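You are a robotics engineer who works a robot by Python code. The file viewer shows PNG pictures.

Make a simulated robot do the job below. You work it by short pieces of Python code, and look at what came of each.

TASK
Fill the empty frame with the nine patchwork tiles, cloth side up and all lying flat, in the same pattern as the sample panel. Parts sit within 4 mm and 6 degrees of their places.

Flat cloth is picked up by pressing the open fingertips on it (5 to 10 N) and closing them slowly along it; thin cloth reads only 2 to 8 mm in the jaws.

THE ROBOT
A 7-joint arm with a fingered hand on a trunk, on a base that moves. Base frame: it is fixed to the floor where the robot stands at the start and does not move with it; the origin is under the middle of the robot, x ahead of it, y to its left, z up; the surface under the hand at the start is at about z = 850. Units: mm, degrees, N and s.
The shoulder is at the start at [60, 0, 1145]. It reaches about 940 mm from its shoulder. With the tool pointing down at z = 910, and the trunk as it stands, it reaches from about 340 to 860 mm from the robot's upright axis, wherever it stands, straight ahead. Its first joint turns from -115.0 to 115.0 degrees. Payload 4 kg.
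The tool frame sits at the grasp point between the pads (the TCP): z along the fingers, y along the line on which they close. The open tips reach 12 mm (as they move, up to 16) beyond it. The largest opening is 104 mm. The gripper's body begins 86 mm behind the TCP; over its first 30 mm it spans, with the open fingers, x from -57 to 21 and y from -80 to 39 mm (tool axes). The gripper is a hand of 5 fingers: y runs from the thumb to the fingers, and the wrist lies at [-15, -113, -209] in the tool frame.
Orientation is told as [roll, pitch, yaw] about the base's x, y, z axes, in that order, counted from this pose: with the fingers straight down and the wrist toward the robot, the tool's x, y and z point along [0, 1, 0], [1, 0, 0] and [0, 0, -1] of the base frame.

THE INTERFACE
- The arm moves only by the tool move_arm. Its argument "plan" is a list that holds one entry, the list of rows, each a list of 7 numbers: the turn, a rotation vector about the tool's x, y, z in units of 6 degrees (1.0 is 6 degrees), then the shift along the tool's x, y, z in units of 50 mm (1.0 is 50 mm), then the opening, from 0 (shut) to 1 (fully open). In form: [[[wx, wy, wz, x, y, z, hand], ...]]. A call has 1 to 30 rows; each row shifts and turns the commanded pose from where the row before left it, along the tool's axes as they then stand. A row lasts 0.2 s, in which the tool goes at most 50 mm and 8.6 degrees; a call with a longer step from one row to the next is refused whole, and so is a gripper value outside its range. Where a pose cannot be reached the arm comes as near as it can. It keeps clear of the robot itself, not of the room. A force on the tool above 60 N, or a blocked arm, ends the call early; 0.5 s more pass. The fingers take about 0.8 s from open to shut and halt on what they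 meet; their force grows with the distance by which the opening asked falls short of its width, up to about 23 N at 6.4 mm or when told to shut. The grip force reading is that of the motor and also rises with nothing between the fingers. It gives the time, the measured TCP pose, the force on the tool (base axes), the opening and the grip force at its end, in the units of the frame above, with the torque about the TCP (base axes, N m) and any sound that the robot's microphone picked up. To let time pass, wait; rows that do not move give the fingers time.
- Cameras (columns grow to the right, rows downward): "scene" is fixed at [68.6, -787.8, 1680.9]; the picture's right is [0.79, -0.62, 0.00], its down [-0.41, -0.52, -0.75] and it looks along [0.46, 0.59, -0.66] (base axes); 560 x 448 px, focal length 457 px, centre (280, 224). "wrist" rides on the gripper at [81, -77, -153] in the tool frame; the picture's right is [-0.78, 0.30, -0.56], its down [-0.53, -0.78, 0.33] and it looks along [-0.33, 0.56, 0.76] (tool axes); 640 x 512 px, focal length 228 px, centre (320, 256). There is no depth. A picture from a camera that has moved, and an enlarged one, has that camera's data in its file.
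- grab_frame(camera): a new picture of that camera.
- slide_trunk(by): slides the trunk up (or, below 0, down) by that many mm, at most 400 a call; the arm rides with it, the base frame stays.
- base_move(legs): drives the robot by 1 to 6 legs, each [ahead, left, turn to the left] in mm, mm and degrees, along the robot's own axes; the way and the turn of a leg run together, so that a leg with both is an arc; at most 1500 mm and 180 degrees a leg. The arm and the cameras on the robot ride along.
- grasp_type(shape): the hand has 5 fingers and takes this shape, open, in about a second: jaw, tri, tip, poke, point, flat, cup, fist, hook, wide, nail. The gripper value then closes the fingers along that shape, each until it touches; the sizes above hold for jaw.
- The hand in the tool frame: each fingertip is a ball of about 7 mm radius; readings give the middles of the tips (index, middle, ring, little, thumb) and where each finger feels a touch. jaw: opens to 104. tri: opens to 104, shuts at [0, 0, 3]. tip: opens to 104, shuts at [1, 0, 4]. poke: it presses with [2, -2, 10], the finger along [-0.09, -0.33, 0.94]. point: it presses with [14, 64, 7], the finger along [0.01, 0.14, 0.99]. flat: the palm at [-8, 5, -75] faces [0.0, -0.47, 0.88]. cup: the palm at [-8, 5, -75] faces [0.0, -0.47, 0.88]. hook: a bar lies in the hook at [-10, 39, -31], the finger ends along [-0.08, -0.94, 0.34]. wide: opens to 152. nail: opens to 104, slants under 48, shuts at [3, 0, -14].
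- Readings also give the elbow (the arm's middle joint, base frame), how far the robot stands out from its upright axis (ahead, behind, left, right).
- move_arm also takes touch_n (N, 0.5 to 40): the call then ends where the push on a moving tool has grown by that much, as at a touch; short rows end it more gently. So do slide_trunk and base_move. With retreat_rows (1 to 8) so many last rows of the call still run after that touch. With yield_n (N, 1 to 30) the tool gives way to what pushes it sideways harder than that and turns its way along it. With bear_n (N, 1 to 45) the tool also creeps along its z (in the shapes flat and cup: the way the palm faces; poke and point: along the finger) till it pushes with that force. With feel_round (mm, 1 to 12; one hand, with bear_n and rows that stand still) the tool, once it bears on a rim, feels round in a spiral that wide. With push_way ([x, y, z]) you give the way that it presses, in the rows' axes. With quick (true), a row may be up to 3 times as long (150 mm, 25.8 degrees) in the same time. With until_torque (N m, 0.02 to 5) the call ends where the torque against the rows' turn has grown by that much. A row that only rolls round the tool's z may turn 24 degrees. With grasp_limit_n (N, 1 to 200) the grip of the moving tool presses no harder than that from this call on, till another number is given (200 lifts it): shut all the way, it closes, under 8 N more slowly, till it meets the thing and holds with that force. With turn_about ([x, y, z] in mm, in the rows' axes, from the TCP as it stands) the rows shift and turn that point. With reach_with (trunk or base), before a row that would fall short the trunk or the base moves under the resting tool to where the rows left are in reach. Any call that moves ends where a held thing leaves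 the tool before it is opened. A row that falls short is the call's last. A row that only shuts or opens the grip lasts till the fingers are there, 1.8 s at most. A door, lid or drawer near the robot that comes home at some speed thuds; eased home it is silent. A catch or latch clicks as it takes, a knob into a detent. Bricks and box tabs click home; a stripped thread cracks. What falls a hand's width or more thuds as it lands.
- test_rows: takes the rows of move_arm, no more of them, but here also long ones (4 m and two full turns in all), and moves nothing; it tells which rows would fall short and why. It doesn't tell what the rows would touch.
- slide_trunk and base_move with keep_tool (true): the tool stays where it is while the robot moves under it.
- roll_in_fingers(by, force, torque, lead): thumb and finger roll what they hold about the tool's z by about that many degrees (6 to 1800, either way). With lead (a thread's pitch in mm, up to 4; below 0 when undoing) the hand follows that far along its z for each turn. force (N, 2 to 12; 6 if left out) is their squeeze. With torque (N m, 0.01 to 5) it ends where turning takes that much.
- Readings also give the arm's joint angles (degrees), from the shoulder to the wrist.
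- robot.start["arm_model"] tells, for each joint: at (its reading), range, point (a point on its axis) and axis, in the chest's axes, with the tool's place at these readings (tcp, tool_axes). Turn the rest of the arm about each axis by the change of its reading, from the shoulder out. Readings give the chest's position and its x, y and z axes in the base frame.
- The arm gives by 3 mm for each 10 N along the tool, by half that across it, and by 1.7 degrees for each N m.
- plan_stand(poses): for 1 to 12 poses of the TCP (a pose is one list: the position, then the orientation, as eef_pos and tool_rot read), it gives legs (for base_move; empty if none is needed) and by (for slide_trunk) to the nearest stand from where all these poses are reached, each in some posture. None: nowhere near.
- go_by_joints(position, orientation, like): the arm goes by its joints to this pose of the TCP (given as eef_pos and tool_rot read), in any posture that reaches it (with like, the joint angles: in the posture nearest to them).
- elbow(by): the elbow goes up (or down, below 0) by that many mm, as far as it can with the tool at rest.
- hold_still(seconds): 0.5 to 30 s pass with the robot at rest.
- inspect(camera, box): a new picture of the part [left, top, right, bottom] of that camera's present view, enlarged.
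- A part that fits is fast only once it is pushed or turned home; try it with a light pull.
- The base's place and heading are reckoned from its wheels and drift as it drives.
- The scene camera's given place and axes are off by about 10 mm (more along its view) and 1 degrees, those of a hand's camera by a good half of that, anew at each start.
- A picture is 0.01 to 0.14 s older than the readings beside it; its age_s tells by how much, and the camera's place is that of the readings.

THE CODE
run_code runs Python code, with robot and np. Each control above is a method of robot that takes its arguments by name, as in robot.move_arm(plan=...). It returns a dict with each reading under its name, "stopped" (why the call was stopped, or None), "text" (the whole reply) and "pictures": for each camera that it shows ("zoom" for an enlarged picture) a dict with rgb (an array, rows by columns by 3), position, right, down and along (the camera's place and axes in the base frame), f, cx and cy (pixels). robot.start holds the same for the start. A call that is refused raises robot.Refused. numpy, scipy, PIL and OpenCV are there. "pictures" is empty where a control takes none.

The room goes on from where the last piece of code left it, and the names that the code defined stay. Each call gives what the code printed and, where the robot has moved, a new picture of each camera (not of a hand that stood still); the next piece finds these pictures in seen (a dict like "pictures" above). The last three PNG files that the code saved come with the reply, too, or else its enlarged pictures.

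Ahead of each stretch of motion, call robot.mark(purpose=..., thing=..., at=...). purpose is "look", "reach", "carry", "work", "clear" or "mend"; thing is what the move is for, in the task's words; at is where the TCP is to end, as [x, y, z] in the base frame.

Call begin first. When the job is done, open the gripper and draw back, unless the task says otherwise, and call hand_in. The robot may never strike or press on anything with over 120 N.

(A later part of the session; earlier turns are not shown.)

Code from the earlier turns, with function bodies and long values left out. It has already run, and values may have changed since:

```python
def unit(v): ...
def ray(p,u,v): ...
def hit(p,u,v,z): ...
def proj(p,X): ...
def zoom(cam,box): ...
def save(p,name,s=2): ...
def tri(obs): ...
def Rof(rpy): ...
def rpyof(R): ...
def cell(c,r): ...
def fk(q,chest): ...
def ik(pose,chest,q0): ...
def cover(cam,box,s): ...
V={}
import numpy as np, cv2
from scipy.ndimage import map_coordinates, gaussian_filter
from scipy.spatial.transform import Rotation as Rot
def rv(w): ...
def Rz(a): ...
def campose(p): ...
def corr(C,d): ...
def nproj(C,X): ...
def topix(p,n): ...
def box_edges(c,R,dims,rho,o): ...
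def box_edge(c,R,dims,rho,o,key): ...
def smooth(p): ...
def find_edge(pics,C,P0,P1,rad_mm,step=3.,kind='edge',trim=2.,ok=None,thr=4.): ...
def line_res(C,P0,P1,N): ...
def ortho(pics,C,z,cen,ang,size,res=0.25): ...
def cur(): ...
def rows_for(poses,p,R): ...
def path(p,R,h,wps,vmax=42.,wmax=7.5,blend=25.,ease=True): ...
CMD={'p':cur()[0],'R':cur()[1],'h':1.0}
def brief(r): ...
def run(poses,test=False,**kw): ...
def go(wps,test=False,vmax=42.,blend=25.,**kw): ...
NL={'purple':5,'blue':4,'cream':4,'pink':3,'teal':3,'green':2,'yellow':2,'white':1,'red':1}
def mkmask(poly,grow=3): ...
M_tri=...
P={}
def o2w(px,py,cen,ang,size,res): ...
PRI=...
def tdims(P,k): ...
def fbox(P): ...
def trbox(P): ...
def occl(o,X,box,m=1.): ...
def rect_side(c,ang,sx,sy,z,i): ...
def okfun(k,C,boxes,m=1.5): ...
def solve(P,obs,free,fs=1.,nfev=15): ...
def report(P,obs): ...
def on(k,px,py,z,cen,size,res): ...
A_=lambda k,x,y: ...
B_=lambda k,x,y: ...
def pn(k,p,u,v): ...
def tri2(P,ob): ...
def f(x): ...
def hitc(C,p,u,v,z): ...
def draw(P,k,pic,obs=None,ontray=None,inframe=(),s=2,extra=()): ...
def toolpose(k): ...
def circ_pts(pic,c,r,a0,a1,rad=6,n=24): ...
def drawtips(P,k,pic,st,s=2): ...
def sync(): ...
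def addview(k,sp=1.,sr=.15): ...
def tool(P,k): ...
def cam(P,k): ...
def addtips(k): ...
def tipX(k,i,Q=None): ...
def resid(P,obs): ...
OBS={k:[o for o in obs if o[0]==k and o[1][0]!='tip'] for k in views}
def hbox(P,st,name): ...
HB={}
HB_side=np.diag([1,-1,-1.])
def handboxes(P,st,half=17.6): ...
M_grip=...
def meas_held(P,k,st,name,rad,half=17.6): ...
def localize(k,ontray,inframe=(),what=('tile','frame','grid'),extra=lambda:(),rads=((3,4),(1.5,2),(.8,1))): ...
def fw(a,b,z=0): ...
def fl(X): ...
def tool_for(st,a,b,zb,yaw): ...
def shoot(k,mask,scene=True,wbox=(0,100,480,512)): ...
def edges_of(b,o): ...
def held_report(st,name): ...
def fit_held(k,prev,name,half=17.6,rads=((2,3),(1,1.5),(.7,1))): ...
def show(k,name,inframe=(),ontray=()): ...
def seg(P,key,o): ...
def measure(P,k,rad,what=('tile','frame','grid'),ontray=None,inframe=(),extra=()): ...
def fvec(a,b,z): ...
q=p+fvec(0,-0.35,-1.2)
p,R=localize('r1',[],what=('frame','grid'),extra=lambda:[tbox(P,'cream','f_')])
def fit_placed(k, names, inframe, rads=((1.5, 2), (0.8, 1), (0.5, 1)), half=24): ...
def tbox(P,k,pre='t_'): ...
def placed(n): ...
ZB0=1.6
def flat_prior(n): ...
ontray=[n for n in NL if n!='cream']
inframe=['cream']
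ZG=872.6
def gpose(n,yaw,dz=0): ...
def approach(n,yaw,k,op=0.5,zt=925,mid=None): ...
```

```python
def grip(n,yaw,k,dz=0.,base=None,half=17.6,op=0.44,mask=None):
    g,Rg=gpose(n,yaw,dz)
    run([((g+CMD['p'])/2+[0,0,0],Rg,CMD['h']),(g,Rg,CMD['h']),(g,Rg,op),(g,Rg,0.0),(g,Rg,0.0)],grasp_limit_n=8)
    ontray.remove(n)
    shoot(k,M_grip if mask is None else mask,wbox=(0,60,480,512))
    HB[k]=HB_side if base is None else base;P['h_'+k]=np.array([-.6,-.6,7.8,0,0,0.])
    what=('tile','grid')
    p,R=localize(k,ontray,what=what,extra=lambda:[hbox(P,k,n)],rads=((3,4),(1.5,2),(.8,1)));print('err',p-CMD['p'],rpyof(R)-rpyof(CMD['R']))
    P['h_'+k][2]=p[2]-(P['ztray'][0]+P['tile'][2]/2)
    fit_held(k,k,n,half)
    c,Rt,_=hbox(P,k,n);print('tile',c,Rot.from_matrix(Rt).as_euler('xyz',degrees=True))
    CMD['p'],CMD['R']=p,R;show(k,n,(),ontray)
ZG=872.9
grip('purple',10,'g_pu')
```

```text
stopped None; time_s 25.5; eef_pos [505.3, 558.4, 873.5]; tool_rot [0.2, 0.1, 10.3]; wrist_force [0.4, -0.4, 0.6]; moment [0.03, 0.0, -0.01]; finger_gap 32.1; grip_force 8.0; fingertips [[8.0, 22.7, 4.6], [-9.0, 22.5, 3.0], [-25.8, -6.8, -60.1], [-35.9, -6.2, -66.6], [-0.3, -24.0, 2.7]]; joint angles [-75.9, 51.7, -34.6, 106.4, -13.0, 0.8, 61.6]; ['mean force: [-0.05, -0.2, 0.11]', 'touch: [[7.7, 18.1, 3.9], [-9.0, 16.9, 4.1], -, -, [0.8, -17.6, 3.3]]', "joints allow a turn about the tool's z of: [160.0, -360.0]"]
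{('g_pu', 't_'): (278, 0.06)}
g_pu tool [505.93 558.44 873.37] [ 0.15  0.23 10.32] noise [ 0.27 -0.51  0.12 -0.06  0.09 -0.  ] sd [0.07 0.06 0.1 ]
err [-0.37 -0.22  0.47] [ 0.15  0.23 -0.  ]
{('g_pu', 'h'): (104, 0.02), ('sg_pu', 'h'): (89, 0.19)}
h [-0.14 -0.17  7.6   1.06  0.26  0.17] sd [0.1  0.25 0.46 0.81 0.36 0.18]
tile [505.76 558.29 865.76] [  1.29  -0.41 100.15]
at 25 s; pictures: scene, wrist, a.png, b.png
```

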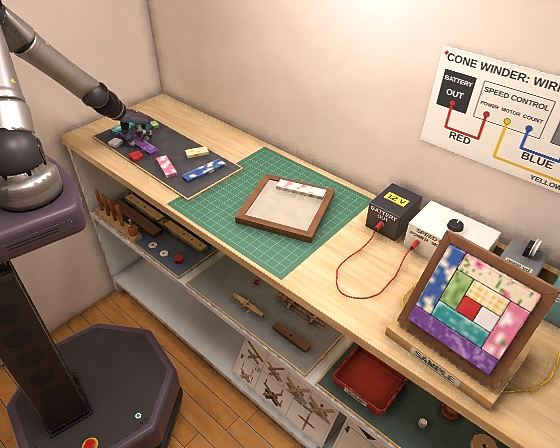

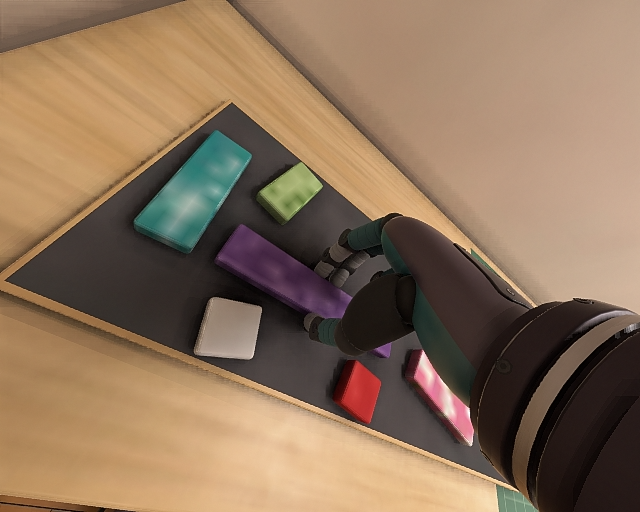

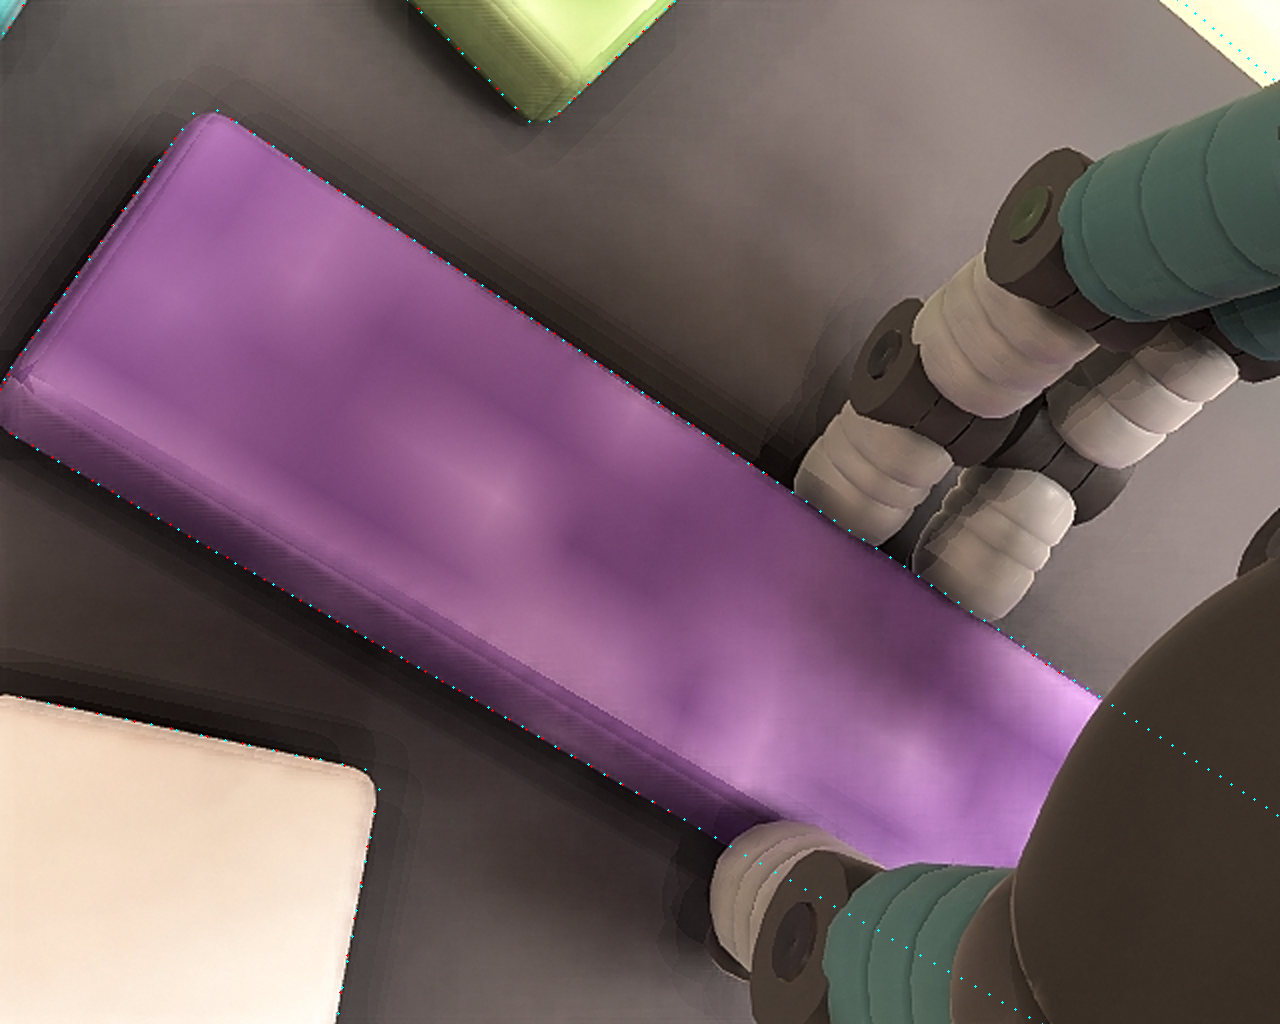

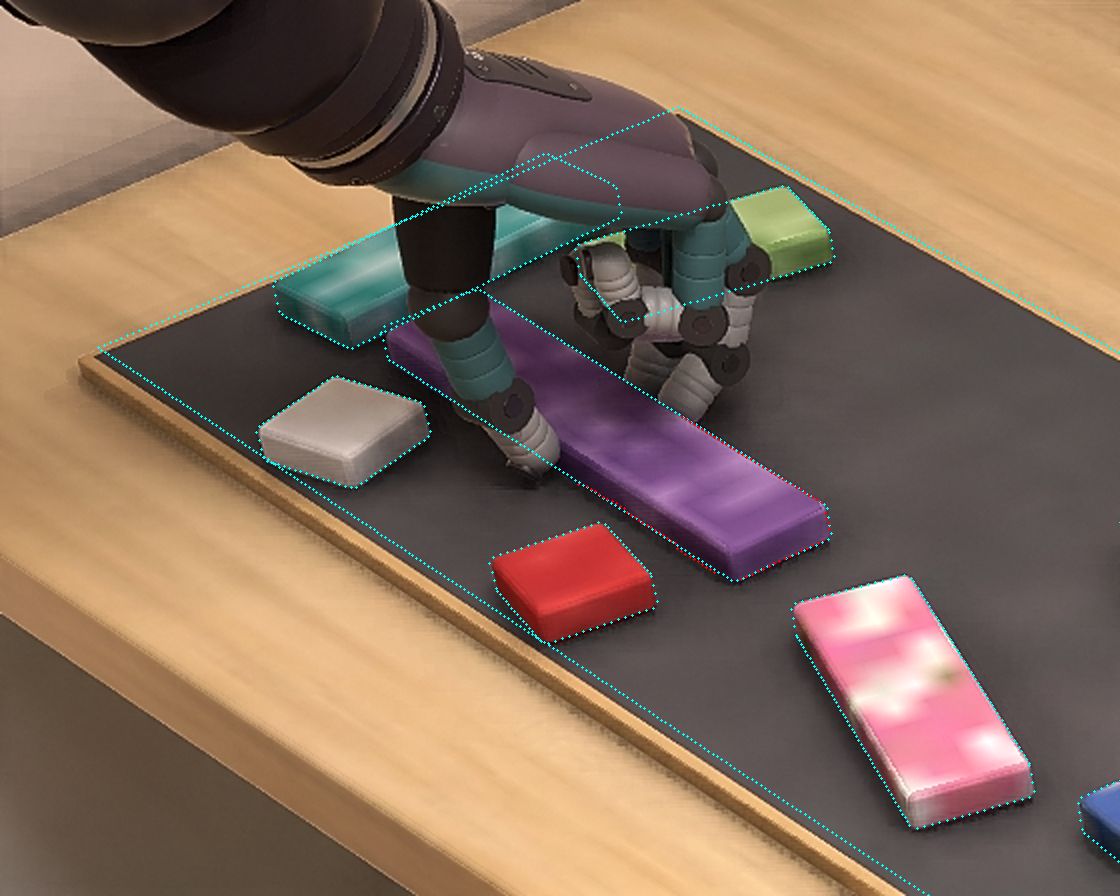

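```python
def hover_measure(k,prev,n,half=17.6,mask=None,rads=((1.,1.5),(.6,1),(.45,1))):
    shoot(k,M_grip if mask is None else mask,wbox=(0,60,480,512));HB[k]=HB[prev];P['h_'+k]=P['h_'+prev].copy()
    p,R=localize(k,[],inframe=inframe,what=('frame','grid'),extra=lambda:[hbox(P,k,n)]);print('err(frame axes)',fl(p)-fl(CMD['p']),rpyof(R)-rpyof(CMD['R']))
    fit_held(k,prev,n,half,rads=rads);held_report(k,n);show(k,n,inframe)
    CMD['p'],CMD['R']=tool(P,k)
def tool_for(st,a,b,zb,yaw,level=1.):
    h=P['h_'+st].copy();Rt=Rof([0,0,P['frame'][2]+yaw]);R=Rt@rv(h[3:]*[level,level,1]).T
    return fw(a,b,P['frame'][6]+zb+P['tile'][2]/2)-R@h[:3],R
def carry(n,st,a,b,zb,yaw,k,zt=930,mid=None,**kw):
    hv,Rh=tool_for(st,a,b,zb,yaw,level=.5);p,R=CMD['p'],CMD['R']
    wps=[(np.array([p[0],p[1],zt]),R,0)]+(mid or [])+[(np.array([hv[0],hv[1],zt]),Rh,0),(hv+[0,0,8],Rh,0),(hv,Rh,0)]
    t=go(wps,test=True).split('\n')[0];print(t);assert t.startswith('every row')
    robot.mark(purpose='carry',thing=n+' tile',at=(hv-[0,0,zb-4]).tolist())
    go(wps,vmax=40)
    hover_measure(k,st,n,**kw)
carry('purple','g_pu',0,-71.3,12.5,0,'h_pu')
```

```text
every row is in reach
stopped None; time_s 30.4; eef_pos [637.1, -38.8, 897.0]; tool_rot [-0.4, -1.2, 31.4]; wrist_force [0.0, -0.4, -0.2]; moment [0.0, -0.03, -0.01]; finger_gap 30.9; grip_force 8.0; fingertips [[8.0, 22.7, 4.6], [-8.9, 23.4, 3.9], [-25.4, -3.4, -64.8], [-36.8, -5.1, -70.6], [1.2, -22.3, 3.4]]; joint angles [22.7, 56.3, -22.7, 81.1, -105.6, -55.3, 63.0]; ['touch: [[8.7, 17.6, 4.3], [-8.9, 18.0, 4.9], -, -, [1.0, -18.0, 3.6]]', "joints allow a turn about the tool's z of: [230.0, -280.0]"]
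{('h_pu', 'grid'): (152, 0.05), ('h_pu', 'fout'): (97, 0.08), ('h_pu', 'ffl'): (8, 0.05), ('h_pu', 'fin'): (18, 0.36)}
h_pu tool [636.74 -39.65 896.79] [-0.46 -1.18 31.5 ] noise [ 0.46 -0.32  0.46  0.01 -0.03 -0.11] sd [0.07 0.07 0.09]
err(frame axes) [-0.62 -1.84  1.02] [-0.33 -0.65 -0.08]
{('h_pu', 'h'): (101, 0.14), ('sh_pu', 'h'): (84, 0.13)}
h [ 0.07  0.86  8.8   0.72 -1.    0.94] sd [0.12 0.15 0.25 0.7  0.21 0.13]
held purple centre [ -0.77 -72.01  18.24] euler [-0.48  1.45 89.12] 
 bottom corners [[89.16, -55.69, 14.76], [88.63, -90.98, 14.47], [-89.87, -52.95, 10.22], [-90.4, -88.23, 9.93]] half 90.65711175916043
at 30 s; pictures: scene, wrist, a.png, b.png
```

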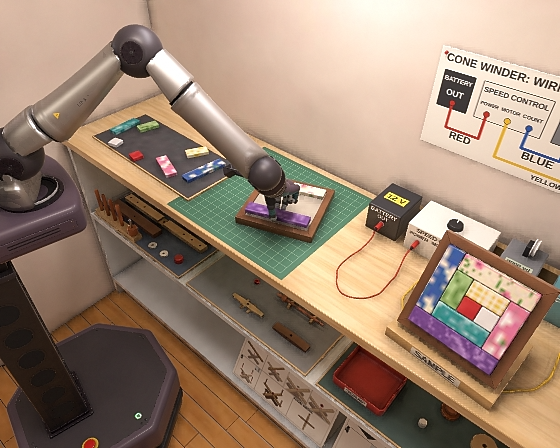

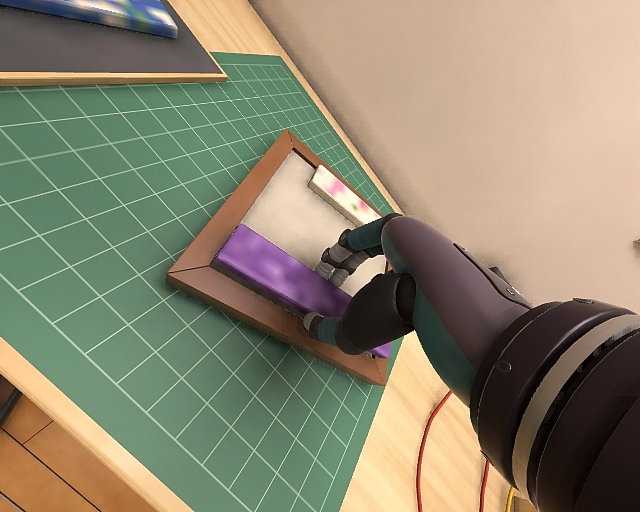

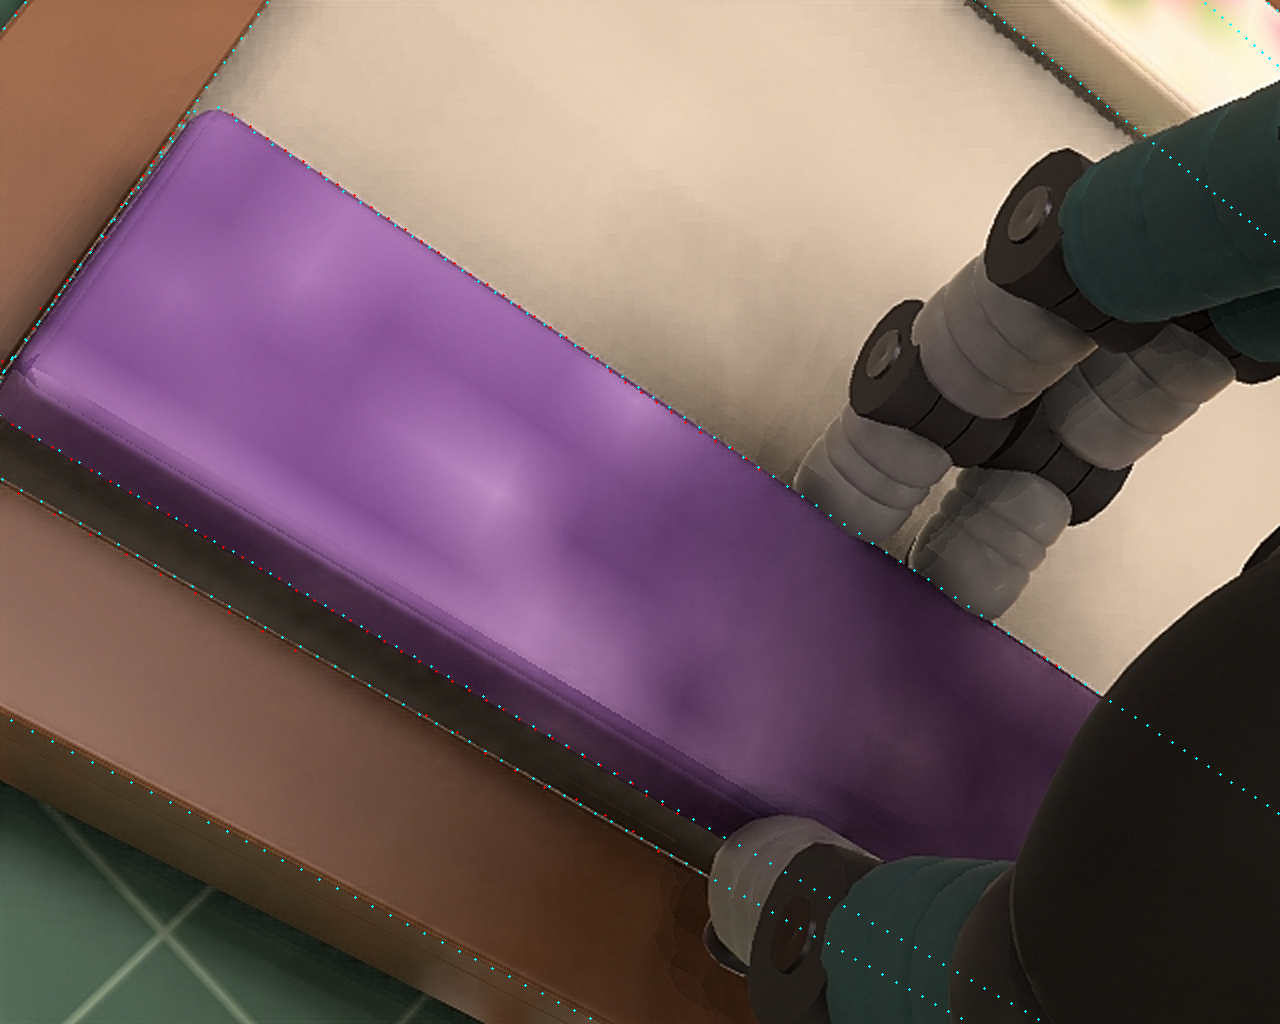

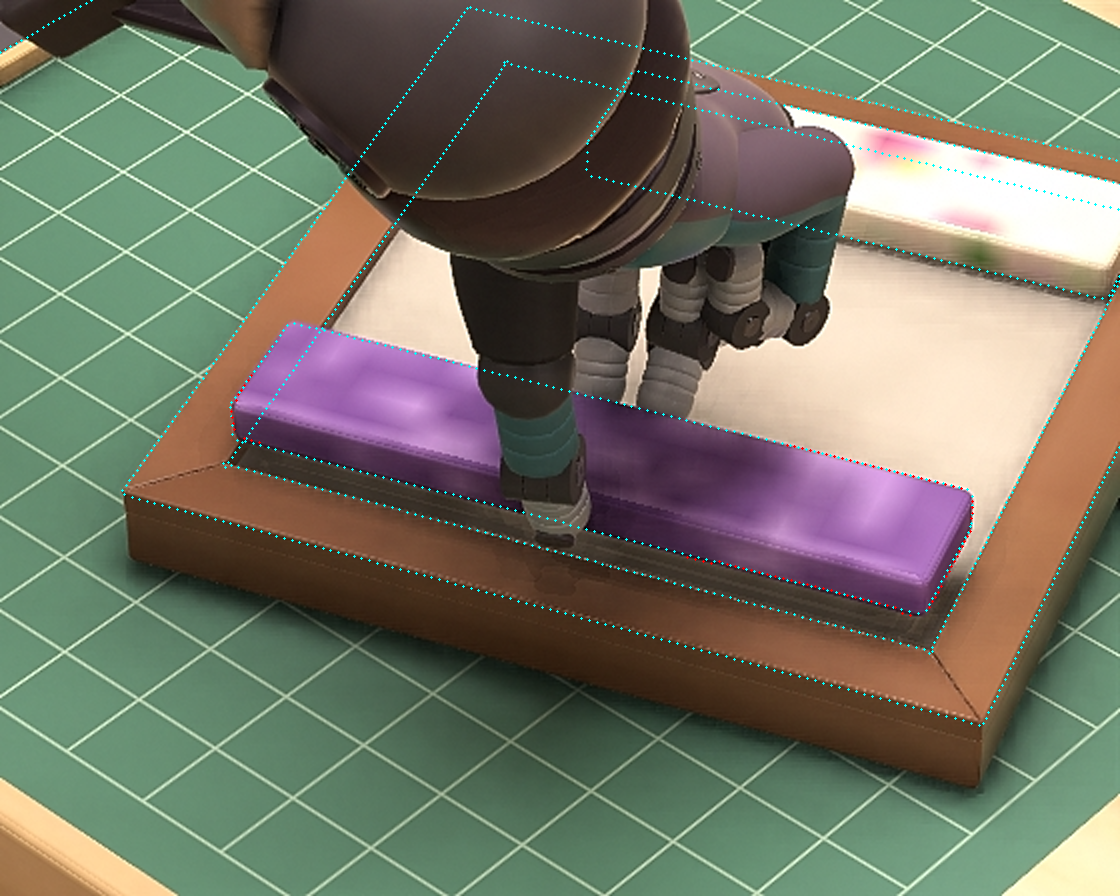

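```python
k='h_pu'
a=zoom('wrist',[185,205,292,291]);b=zoom('wrist',[325,305,432,391])
V[k]+=[a,b]
ex=edges_of(hbox(P,k,'purple'),cam(P,k)[0])
save(draw(P,k,a,OBS['h'+k],[],extra=ex),'a.png',1);save(draw(P,k,b,OBS['h'+k],[],extra=ex),'b.png',1)
for o,e in zip(OBS['h'+k],resid(P,OBS['h'+k])): print(o[0],o[1][3],len(e),np.median(e).round(2),e.std().round(2))
for o,e in zip(OBS[k],resid(P,OBS[k])):
    if o[1][0]!='grid': print(o[0],o[1],len(e),np.median(e).round(2),e.std().round(2))
```

```text
h_pu (0, -1, 1) 36 -0.14 0.2
h_pu (0, 1, -1) 41 0.11 0.09
h_pu (1, -1, 1) 3 0.04 0.02
h_pu (1, 1, 1) 14 -0.29 0.22
h_pu (2, -1, 1) 4 0.01 0.15
h_pu (2, 1, 1) 3 0.55 0.06
sh_pu (0, -1, 1) 23 -0.02 0.09
sh_pu (0, 1, -1) 32 -0.1 0.35
sh_pu (1, -1, -1) 15 0.46 0.08
sh_pu (1, 1, 1) 6 0.15 0.17
sh_pu (2, -1, -1) 4 0.03 0.01
sh_pu (2, 1, 1) 4 -0.38 0.08
h_pu ('fout', 0) 38 -0.03 0.24
h_pu ('ffl', 0) 8 0.05 0.01
h_pu ('fout', 1) 5 -0.02 0.03
h_pu ('fin', 2) 18 0.36 0.31
h_pu ('fout', 3) 54 0.05 0.25
at 30 s; pictures: a.png, b.png
```

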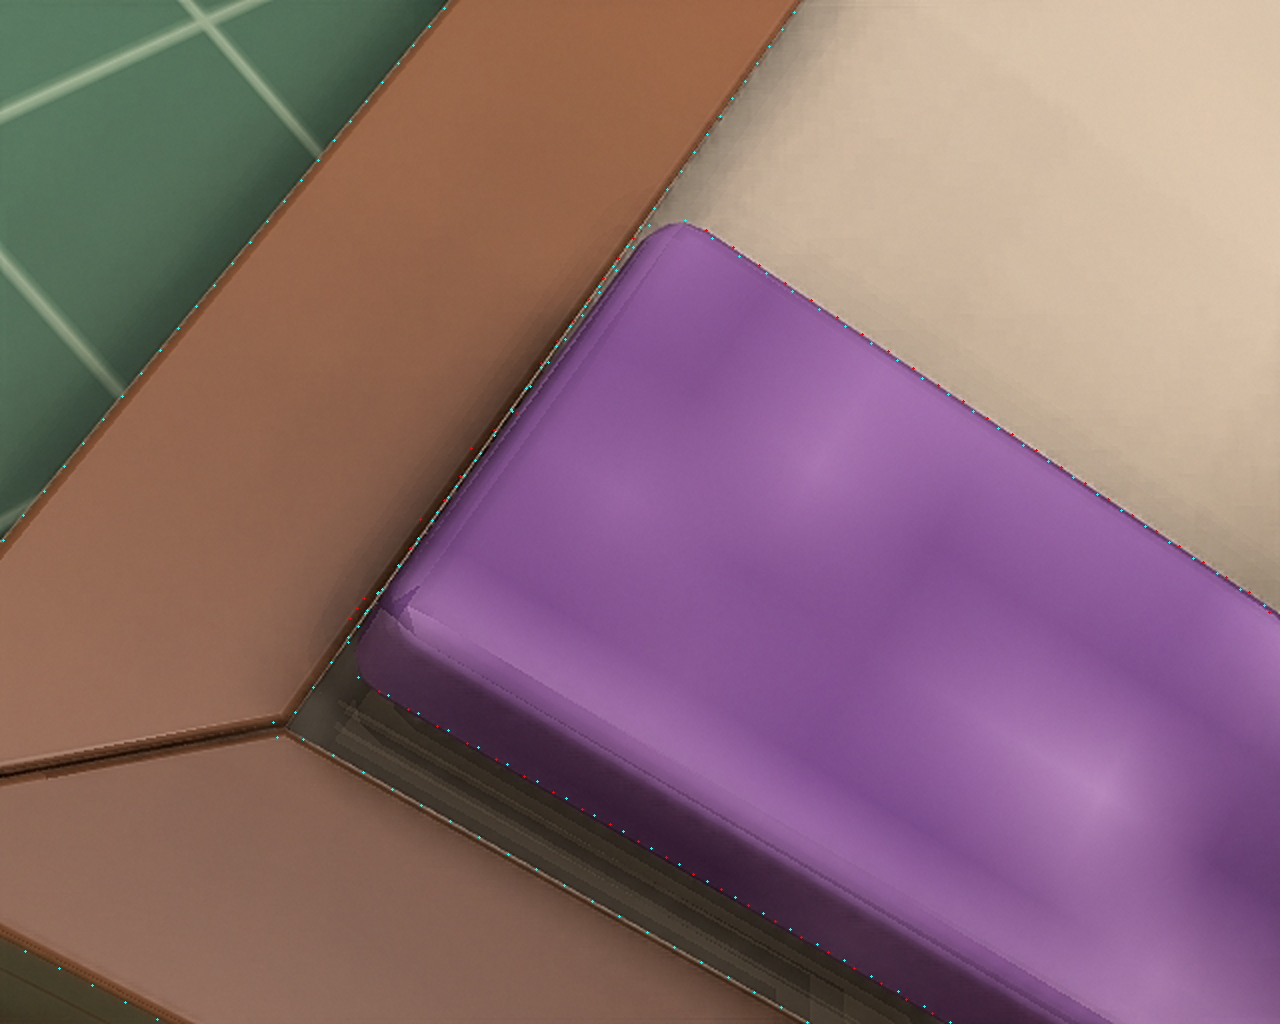

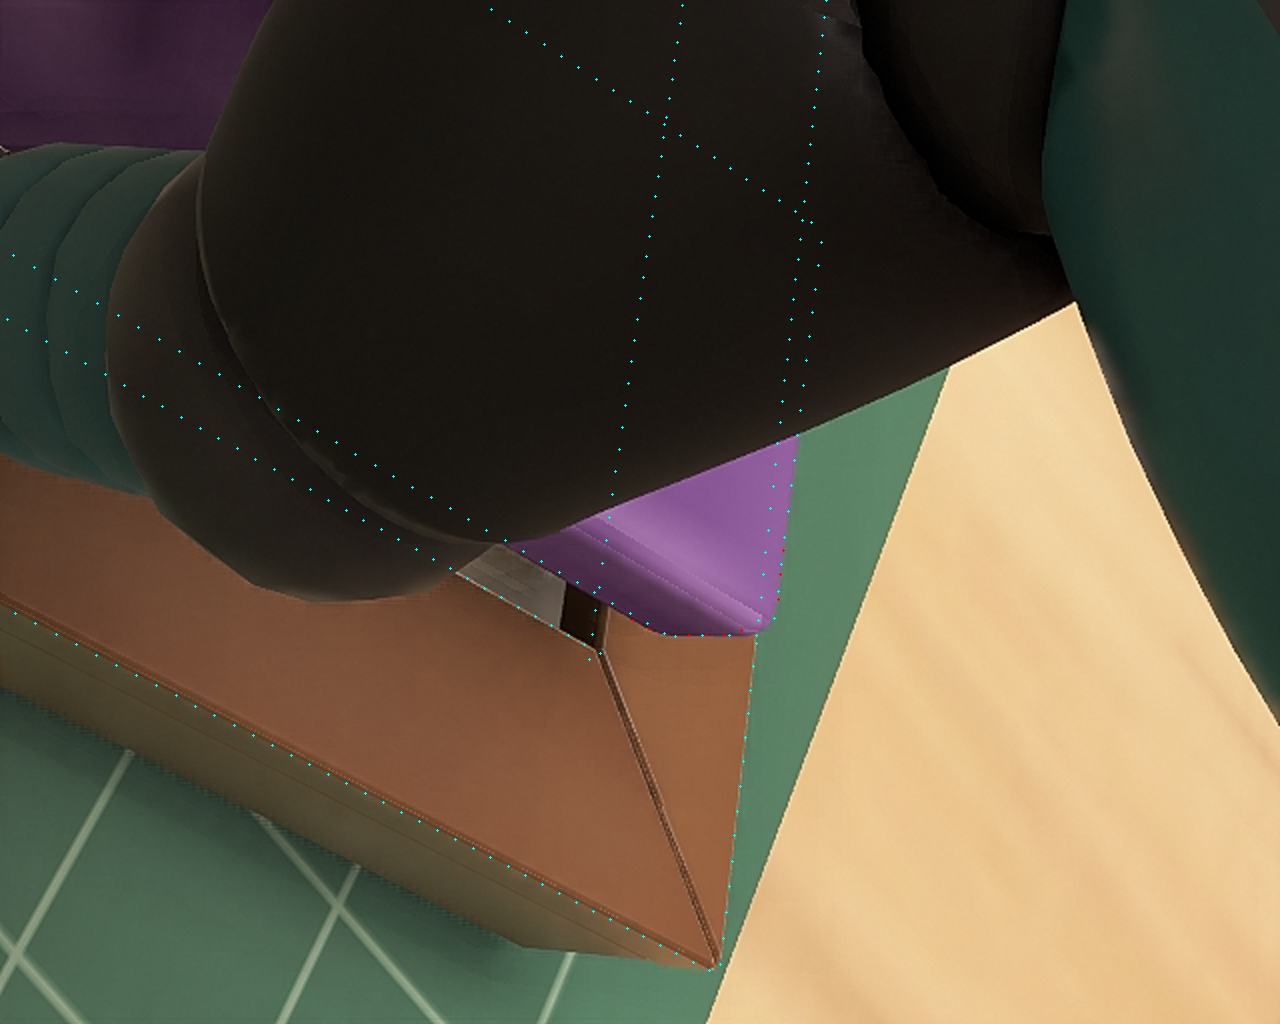

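```python
CH={'on':False}
def smooth(p):
    if CH['on']:
        if '_c' not in p:
            im=gaussian_filter(p['rgb'].astype(np.float32),(0.7,0.7,0));p['_c']=300*im/(im.sum(2,keepdims=True)+25)
        return p['_c']
    if '_s' not in p: p['_s']=gaussian_filter(p['rgb'].astype(np.float32),(0.8,0.8,0))
    return p['_s']
_mh0=meas_held
def meas_held(P,k,st,name,rad,half=17.6):
    CH['on']=name in('purple','blue','teal','green','red','pink')
    try: return _mh0(P,k,st,name,rad,half)
    finally: CH['on']=False
fit_held('h_pu','g_pu','purple',rads=((1.,1.5),(.6,1),(.5,1)));held_report('h_pu','purple')
for o,e in zip(OBS['h'+k],resid(P,OBS['h'+k])): print(o[0],o[1][3],len(e),np.median(e).round(2),e.std().round(2))
ex=edges_of(hbox(P,k,'purple'),cam(P,k)[0])
save(draw(P,k,a,OBS['h'+k],[],extra=ex),'a.png',1)
z=zoom('scene',[238,195,318,245]);save(draw(P,'s'+k,z,OBS['h'+k],[],extra=edges_of(hbox(P,k,'purple'),cam(P,'s0')[0]),s=3),'b.png',1)
```

```text
{('h_pu', 'h'): (105, 0.11), ('sh_pu', 'h'): (86, 0.24)}
h [ 0.14  0.59  8.55  0.26 -0.75  0.82] sd [0.09 0.14 0.24 0.72 0.19 0.11]
held purple centre [ -0.85 -72.29  18.48] euler [-0.93  1.2  89.24] 
 bottom corners [[89.03, -55.74, 14.75], [88.58, -91.02, 14.18], [-90.02, -53.37, 11.0], [-90.47, -88.65, 10.43]] half 90.65711175916043
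h_pu (0, -1, 1) 37 -0.11 0.06
h_pu (0, 1, -1) 41 0.1 0.04
h_pu (1, -1, 1) 3 0.27 0.01
h_pu (1, 1, 1) 16 -0.16 0.11
h_pu (2, -1, 1) 4 0.09 0.03
h_pu (2, 1, 1) 4 0.08 0.06
sh_pu (0, -1, 1) 23 0.06 0.08
sh_pu (0, 1, -1) 33 0.32 0.12
sh_pu (1, -1, -1) 16 0.3 0.21
sh_pu (1, 1, 1) 6 0.11 0.05
sh_pu (2, -1, -1) 4 0.1 0.04
sh_pu (2, 1, 1) 4 -0.84 0.08
at 30 s; pictures: a.png, b.png
```

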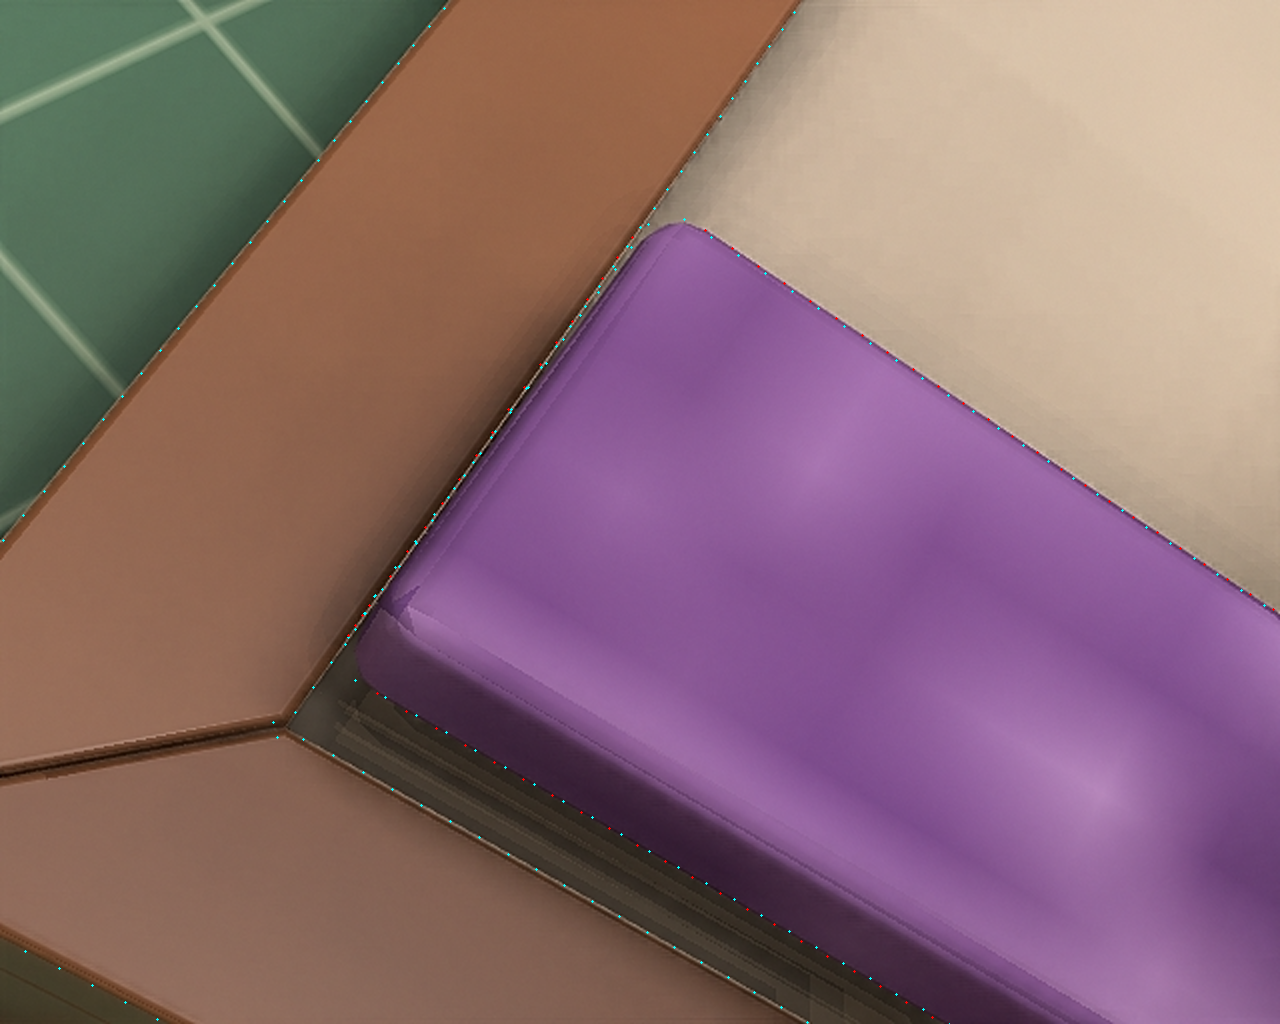

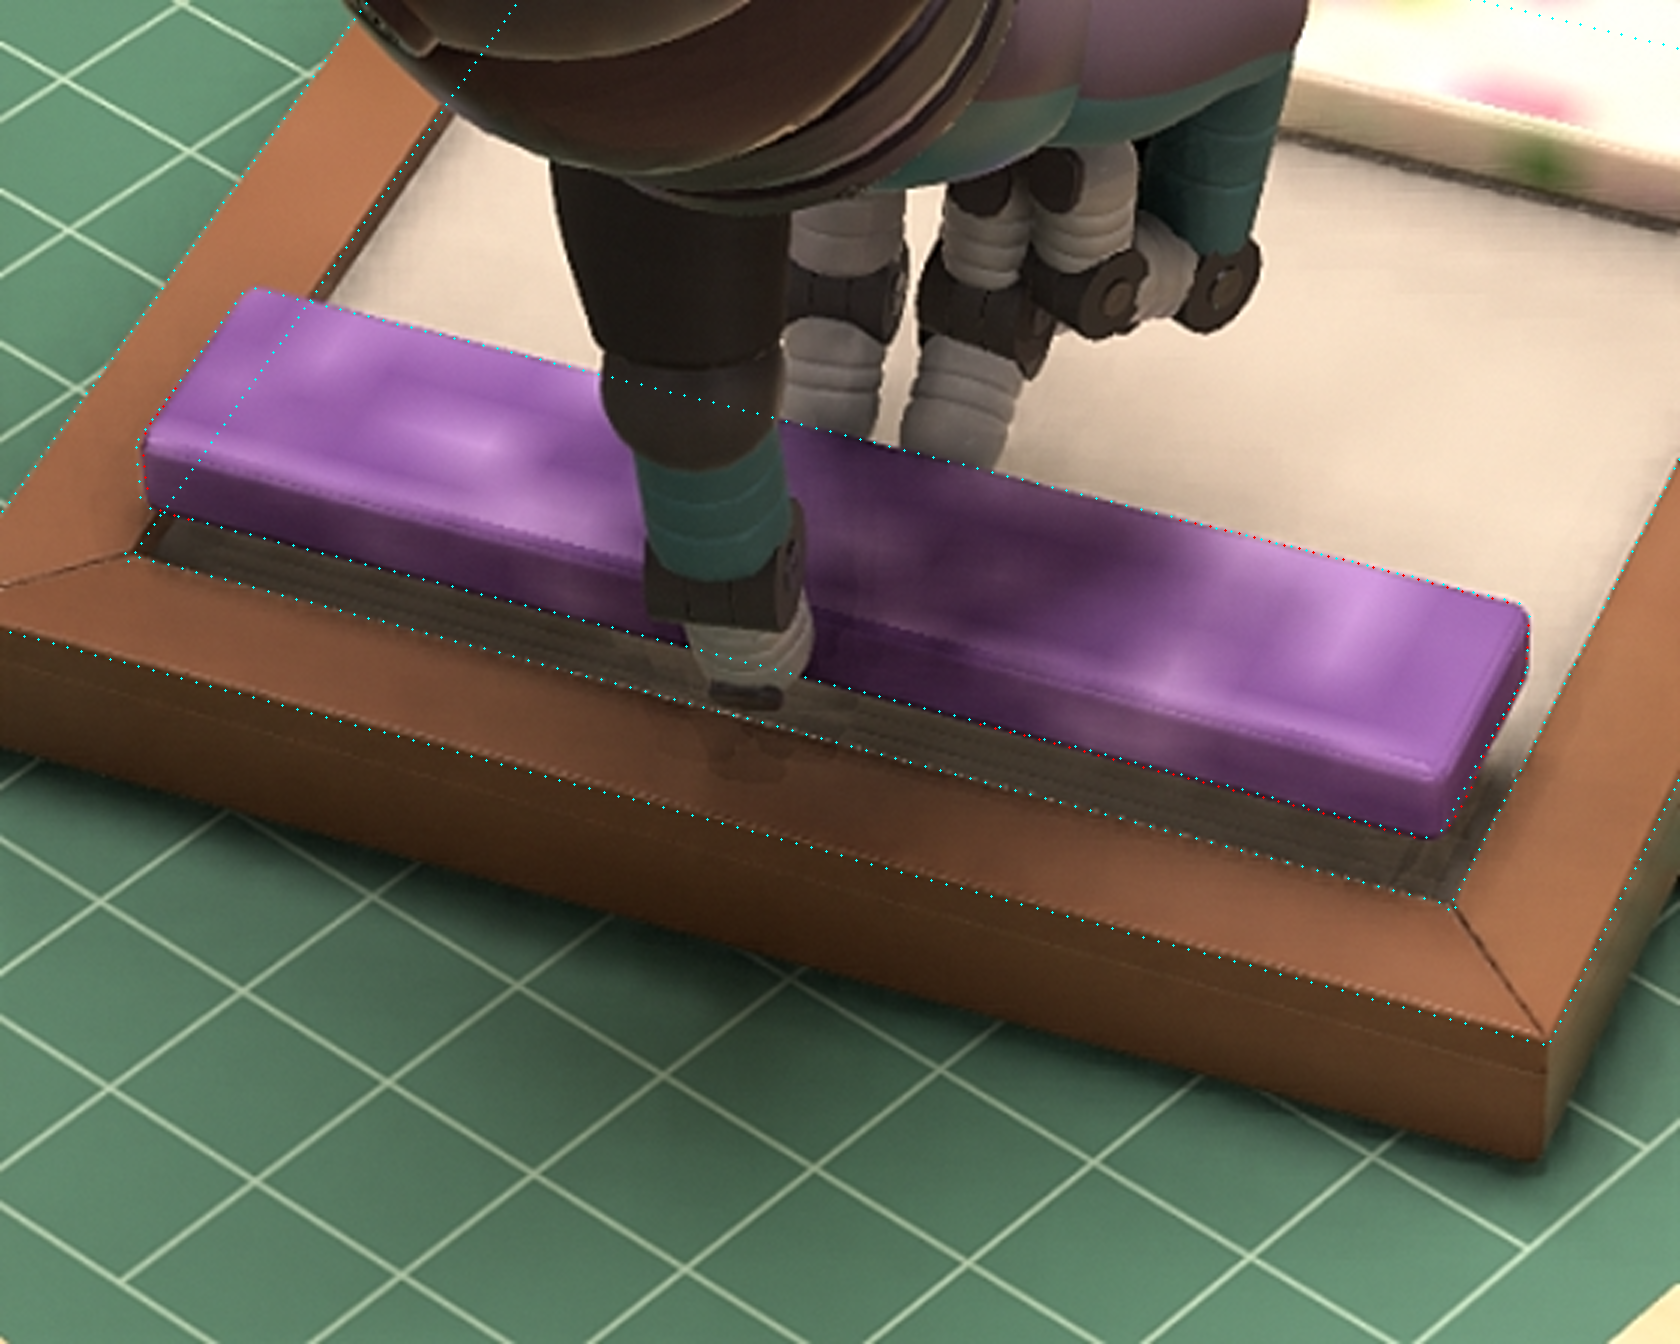

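```python
P['h_h_pu']=np.array([-0.1,0.5,8.5,0.5,-0.6,0.8])
def lower(n,st,a,b,zs,yaw,k,level=1.,touch=None,lift_first=False,**kw):
    poses=[(*tool_for(st,a,b,z,yaw,level),0) for z in zs]
    robot.mark(purpose='carry',thing=n+' tile',at=poses[-1][0].tolist())
    run(poses,**({} if touch is None else {'touch_n':touch}))
    hover_measure(k,st,n,**kw)
lower('purple','h_pu',0,-71.3,(10.5,9,8.3),0,'i_pu')
k='i_pu';a=zoom('wrist',[185,205,292,291]);save(draw(P,k,a,OBS['h'+k],[],extra=edges_of(hbox(P,k,'purple'),cam(P,k)[0])),'a.png',1)
```

```text
stopped None; time_s 31.4; eef_pos [636.9, -40.7, 892.0]; tool_rot [0.9, -0.2, 32.0]; wrist_force [-0.2, 0.2, -0.1]; moment [-0.01, 0.03, -0.01]; finger_gap 30.9; grip_force 8.4; fingertips [[8.0, 22.7, 4.6], [-8.9, 23.4, 3.9], [-25.4, -3.4, -64.8], [-36.8, -5.1, -70.6], [-0.1, -23.3, 3.3]]; joint angles [22.4, 57.6, -23.3, 79.0, -107.2, -56.6, 65.4]; ['touch: [[8.7, 18.9, 3.7], [-9.1, 17.8, 4.0], -, -, [-0.3, -18.0, 3.2]]', "joints allow a turn about the tool's z of: [70.0, -280.0]"]
{('i_pu', 'grid'): (151, 0.06), ('i_pu', 'fout'): (102, 0.08), ('i_pu', 'ffl'): (40, 0.03), ('i_pu', 'fin'): (22, 0.23)}
i_pu tool [638.17 -39.8  892.31] [ 0.85 -0.15 31.99] noise [ 0.94 -0.43 -0.56  0.02 -0.03 -0.12] sd [0.07 0.07 0.09]
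err(frame axes) [ 0.11 -0.03 -0.15] [ 0.25  0.35 -0.23]
{('i_pu', 'h'): (100, 0.15), ('si_pu', 'h'): (83, 0.14)}
h [ 0.54  0.3   8.62 -0.22 -1.61  1.07] sd [0.11 0.21 0.25 0.78 0.22 0.2 ]
held purple centre [ -0.56 -71.58  13.93] euler [-0.38  0.76 89.5 ] 
 bottom corners [[89.21, -54.68, 9.34], [88.91, -89.97, 9.11], [-89.87, -53.12, 6.96], [-90.18, -88.41, 6.73]] half 90.65711175916043
at 31 s; pictures: scene, wrist, b.png, a.png
```

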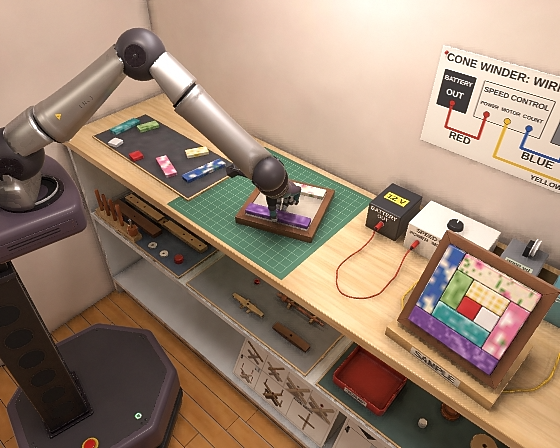

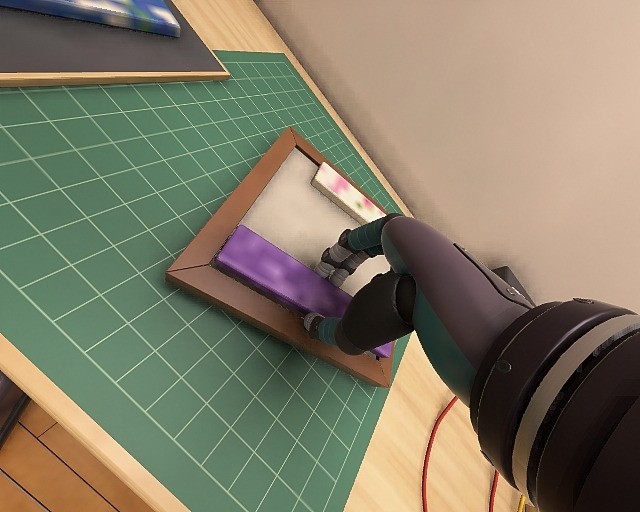

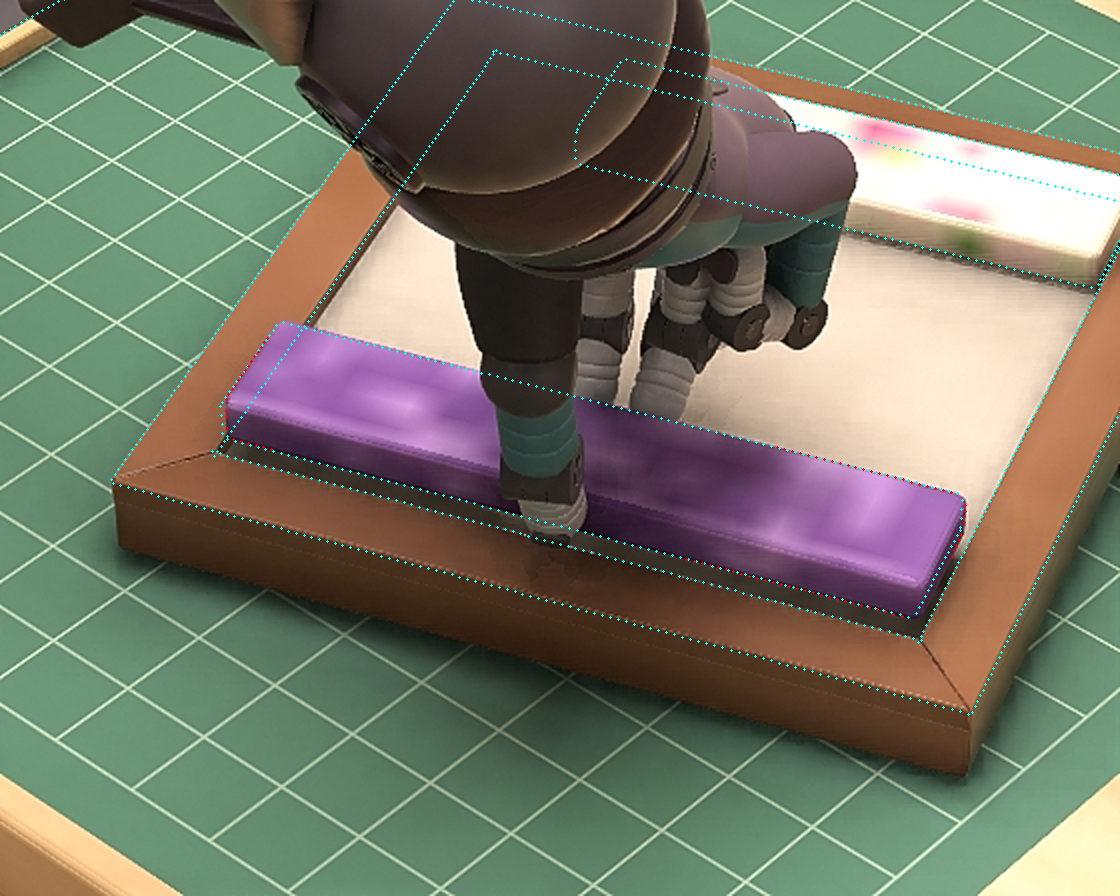

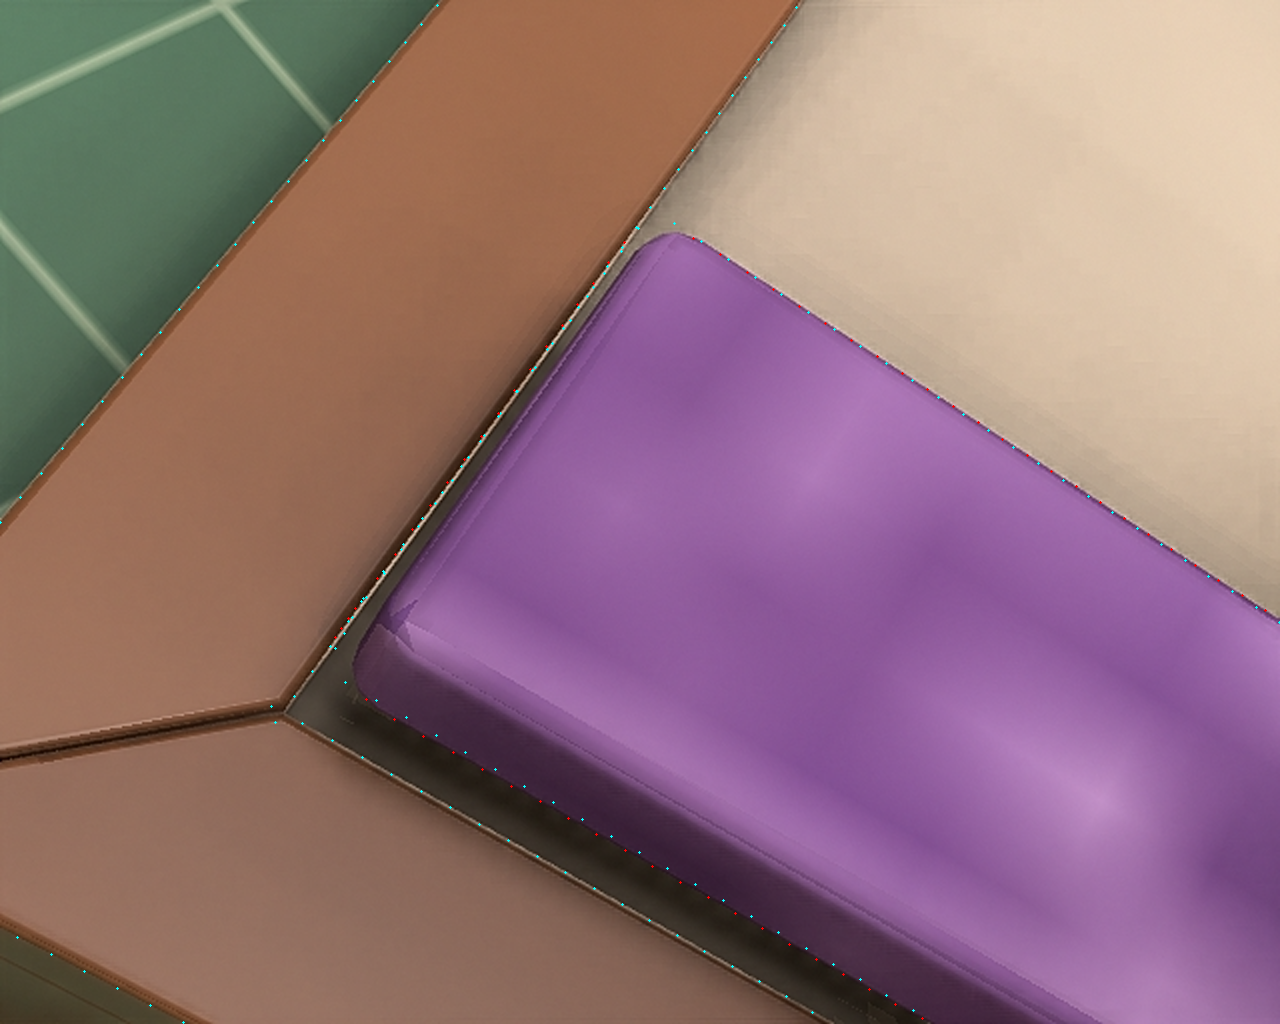

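```python
P['h_i_pu']=np.array([-0.05,0.3,8.6,0.2,-1.4,1.05])
lower('purple','i_pu',0,-71.6,(7.2,6,4.8,3.8),0,'j_pu',touch=3,rads=((.45,1),(.35,1)))
k='j_pu';a=zoom('wrist',[185,205,292,291]);save(draw(P,k,a,OBS['h'+k],[],extra=edges_of(hbox(P,k,'purple'),cam(P,k)[0])),'a.png',1)
```

```text
stopped None; time_s 32.6; eef_pos [637.6, -38.8, 887.8]; tool_rot [1.6, -0.5, 32.6]; wrist_force [0.8, -0.3, -1.2]; moment [-0.02, 0.02, -0.01]; finger_gap 30.9; grip_force 7.7; fingertips [[8.0, 22.7, 4.6], [-8.9, 23.4, 3.9], [-25.4, -3.4, -64.8], [-36.8, -5.1, -70.6], [-0.1, -23.3, 3.3]]; joint angles [22.9, 58.5, -23.1, 78.1, -107.3, -57.6, 65.3]; ['touch: [[7.5, 18.9, 4.0], [-9.3, 17.9, 3.9], -, -, [0.2, -17.4, 3.1]]', "joints allow a turn about the tool's z of: [70.0, -110.0]"]
{('j_pu', 'grid'): (150, 0.06), ('j_pu', 'fout'): (104, 0.08), ('j_pu', 'ffl'): (41, 0.03), ('j_pu', 'fin'): (2, 0.06)}
j_pu tool [638.01 -39.6  888.18] [ 1.55 -0.43 32.59] noise [ 0.09 -0.01 -0.55 -0.04 -0.06 -0.06] sd [0.07 0.06 0.09]
err(frame axes) [-0.31 -0.01  0.12] [ 0.15 -0.22  0.13]
{('j_pu', 'h'): (101, 0.12), ('sj_pu', 'h'): (96, 0.12)}
h [ 0.1   0.32  8.51 -0.44 -1.25  0.77] sd [0.13 0.2  0.24 0.78 0.23 0.2 ]
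held purple centre [ -0.48 -71.56   9.91] euler [-0.86 -0.3  90.41] 
 bottom corners [[88.92, -53.19, 3.81], [89.16, -88.47, 3.28], [-90.19, -54.46, 4.75], [-89.94, -89.74, 4.22]] half 90.65711175916043
at 33 s; pictures: scene, wrist, b.png, a.png
```

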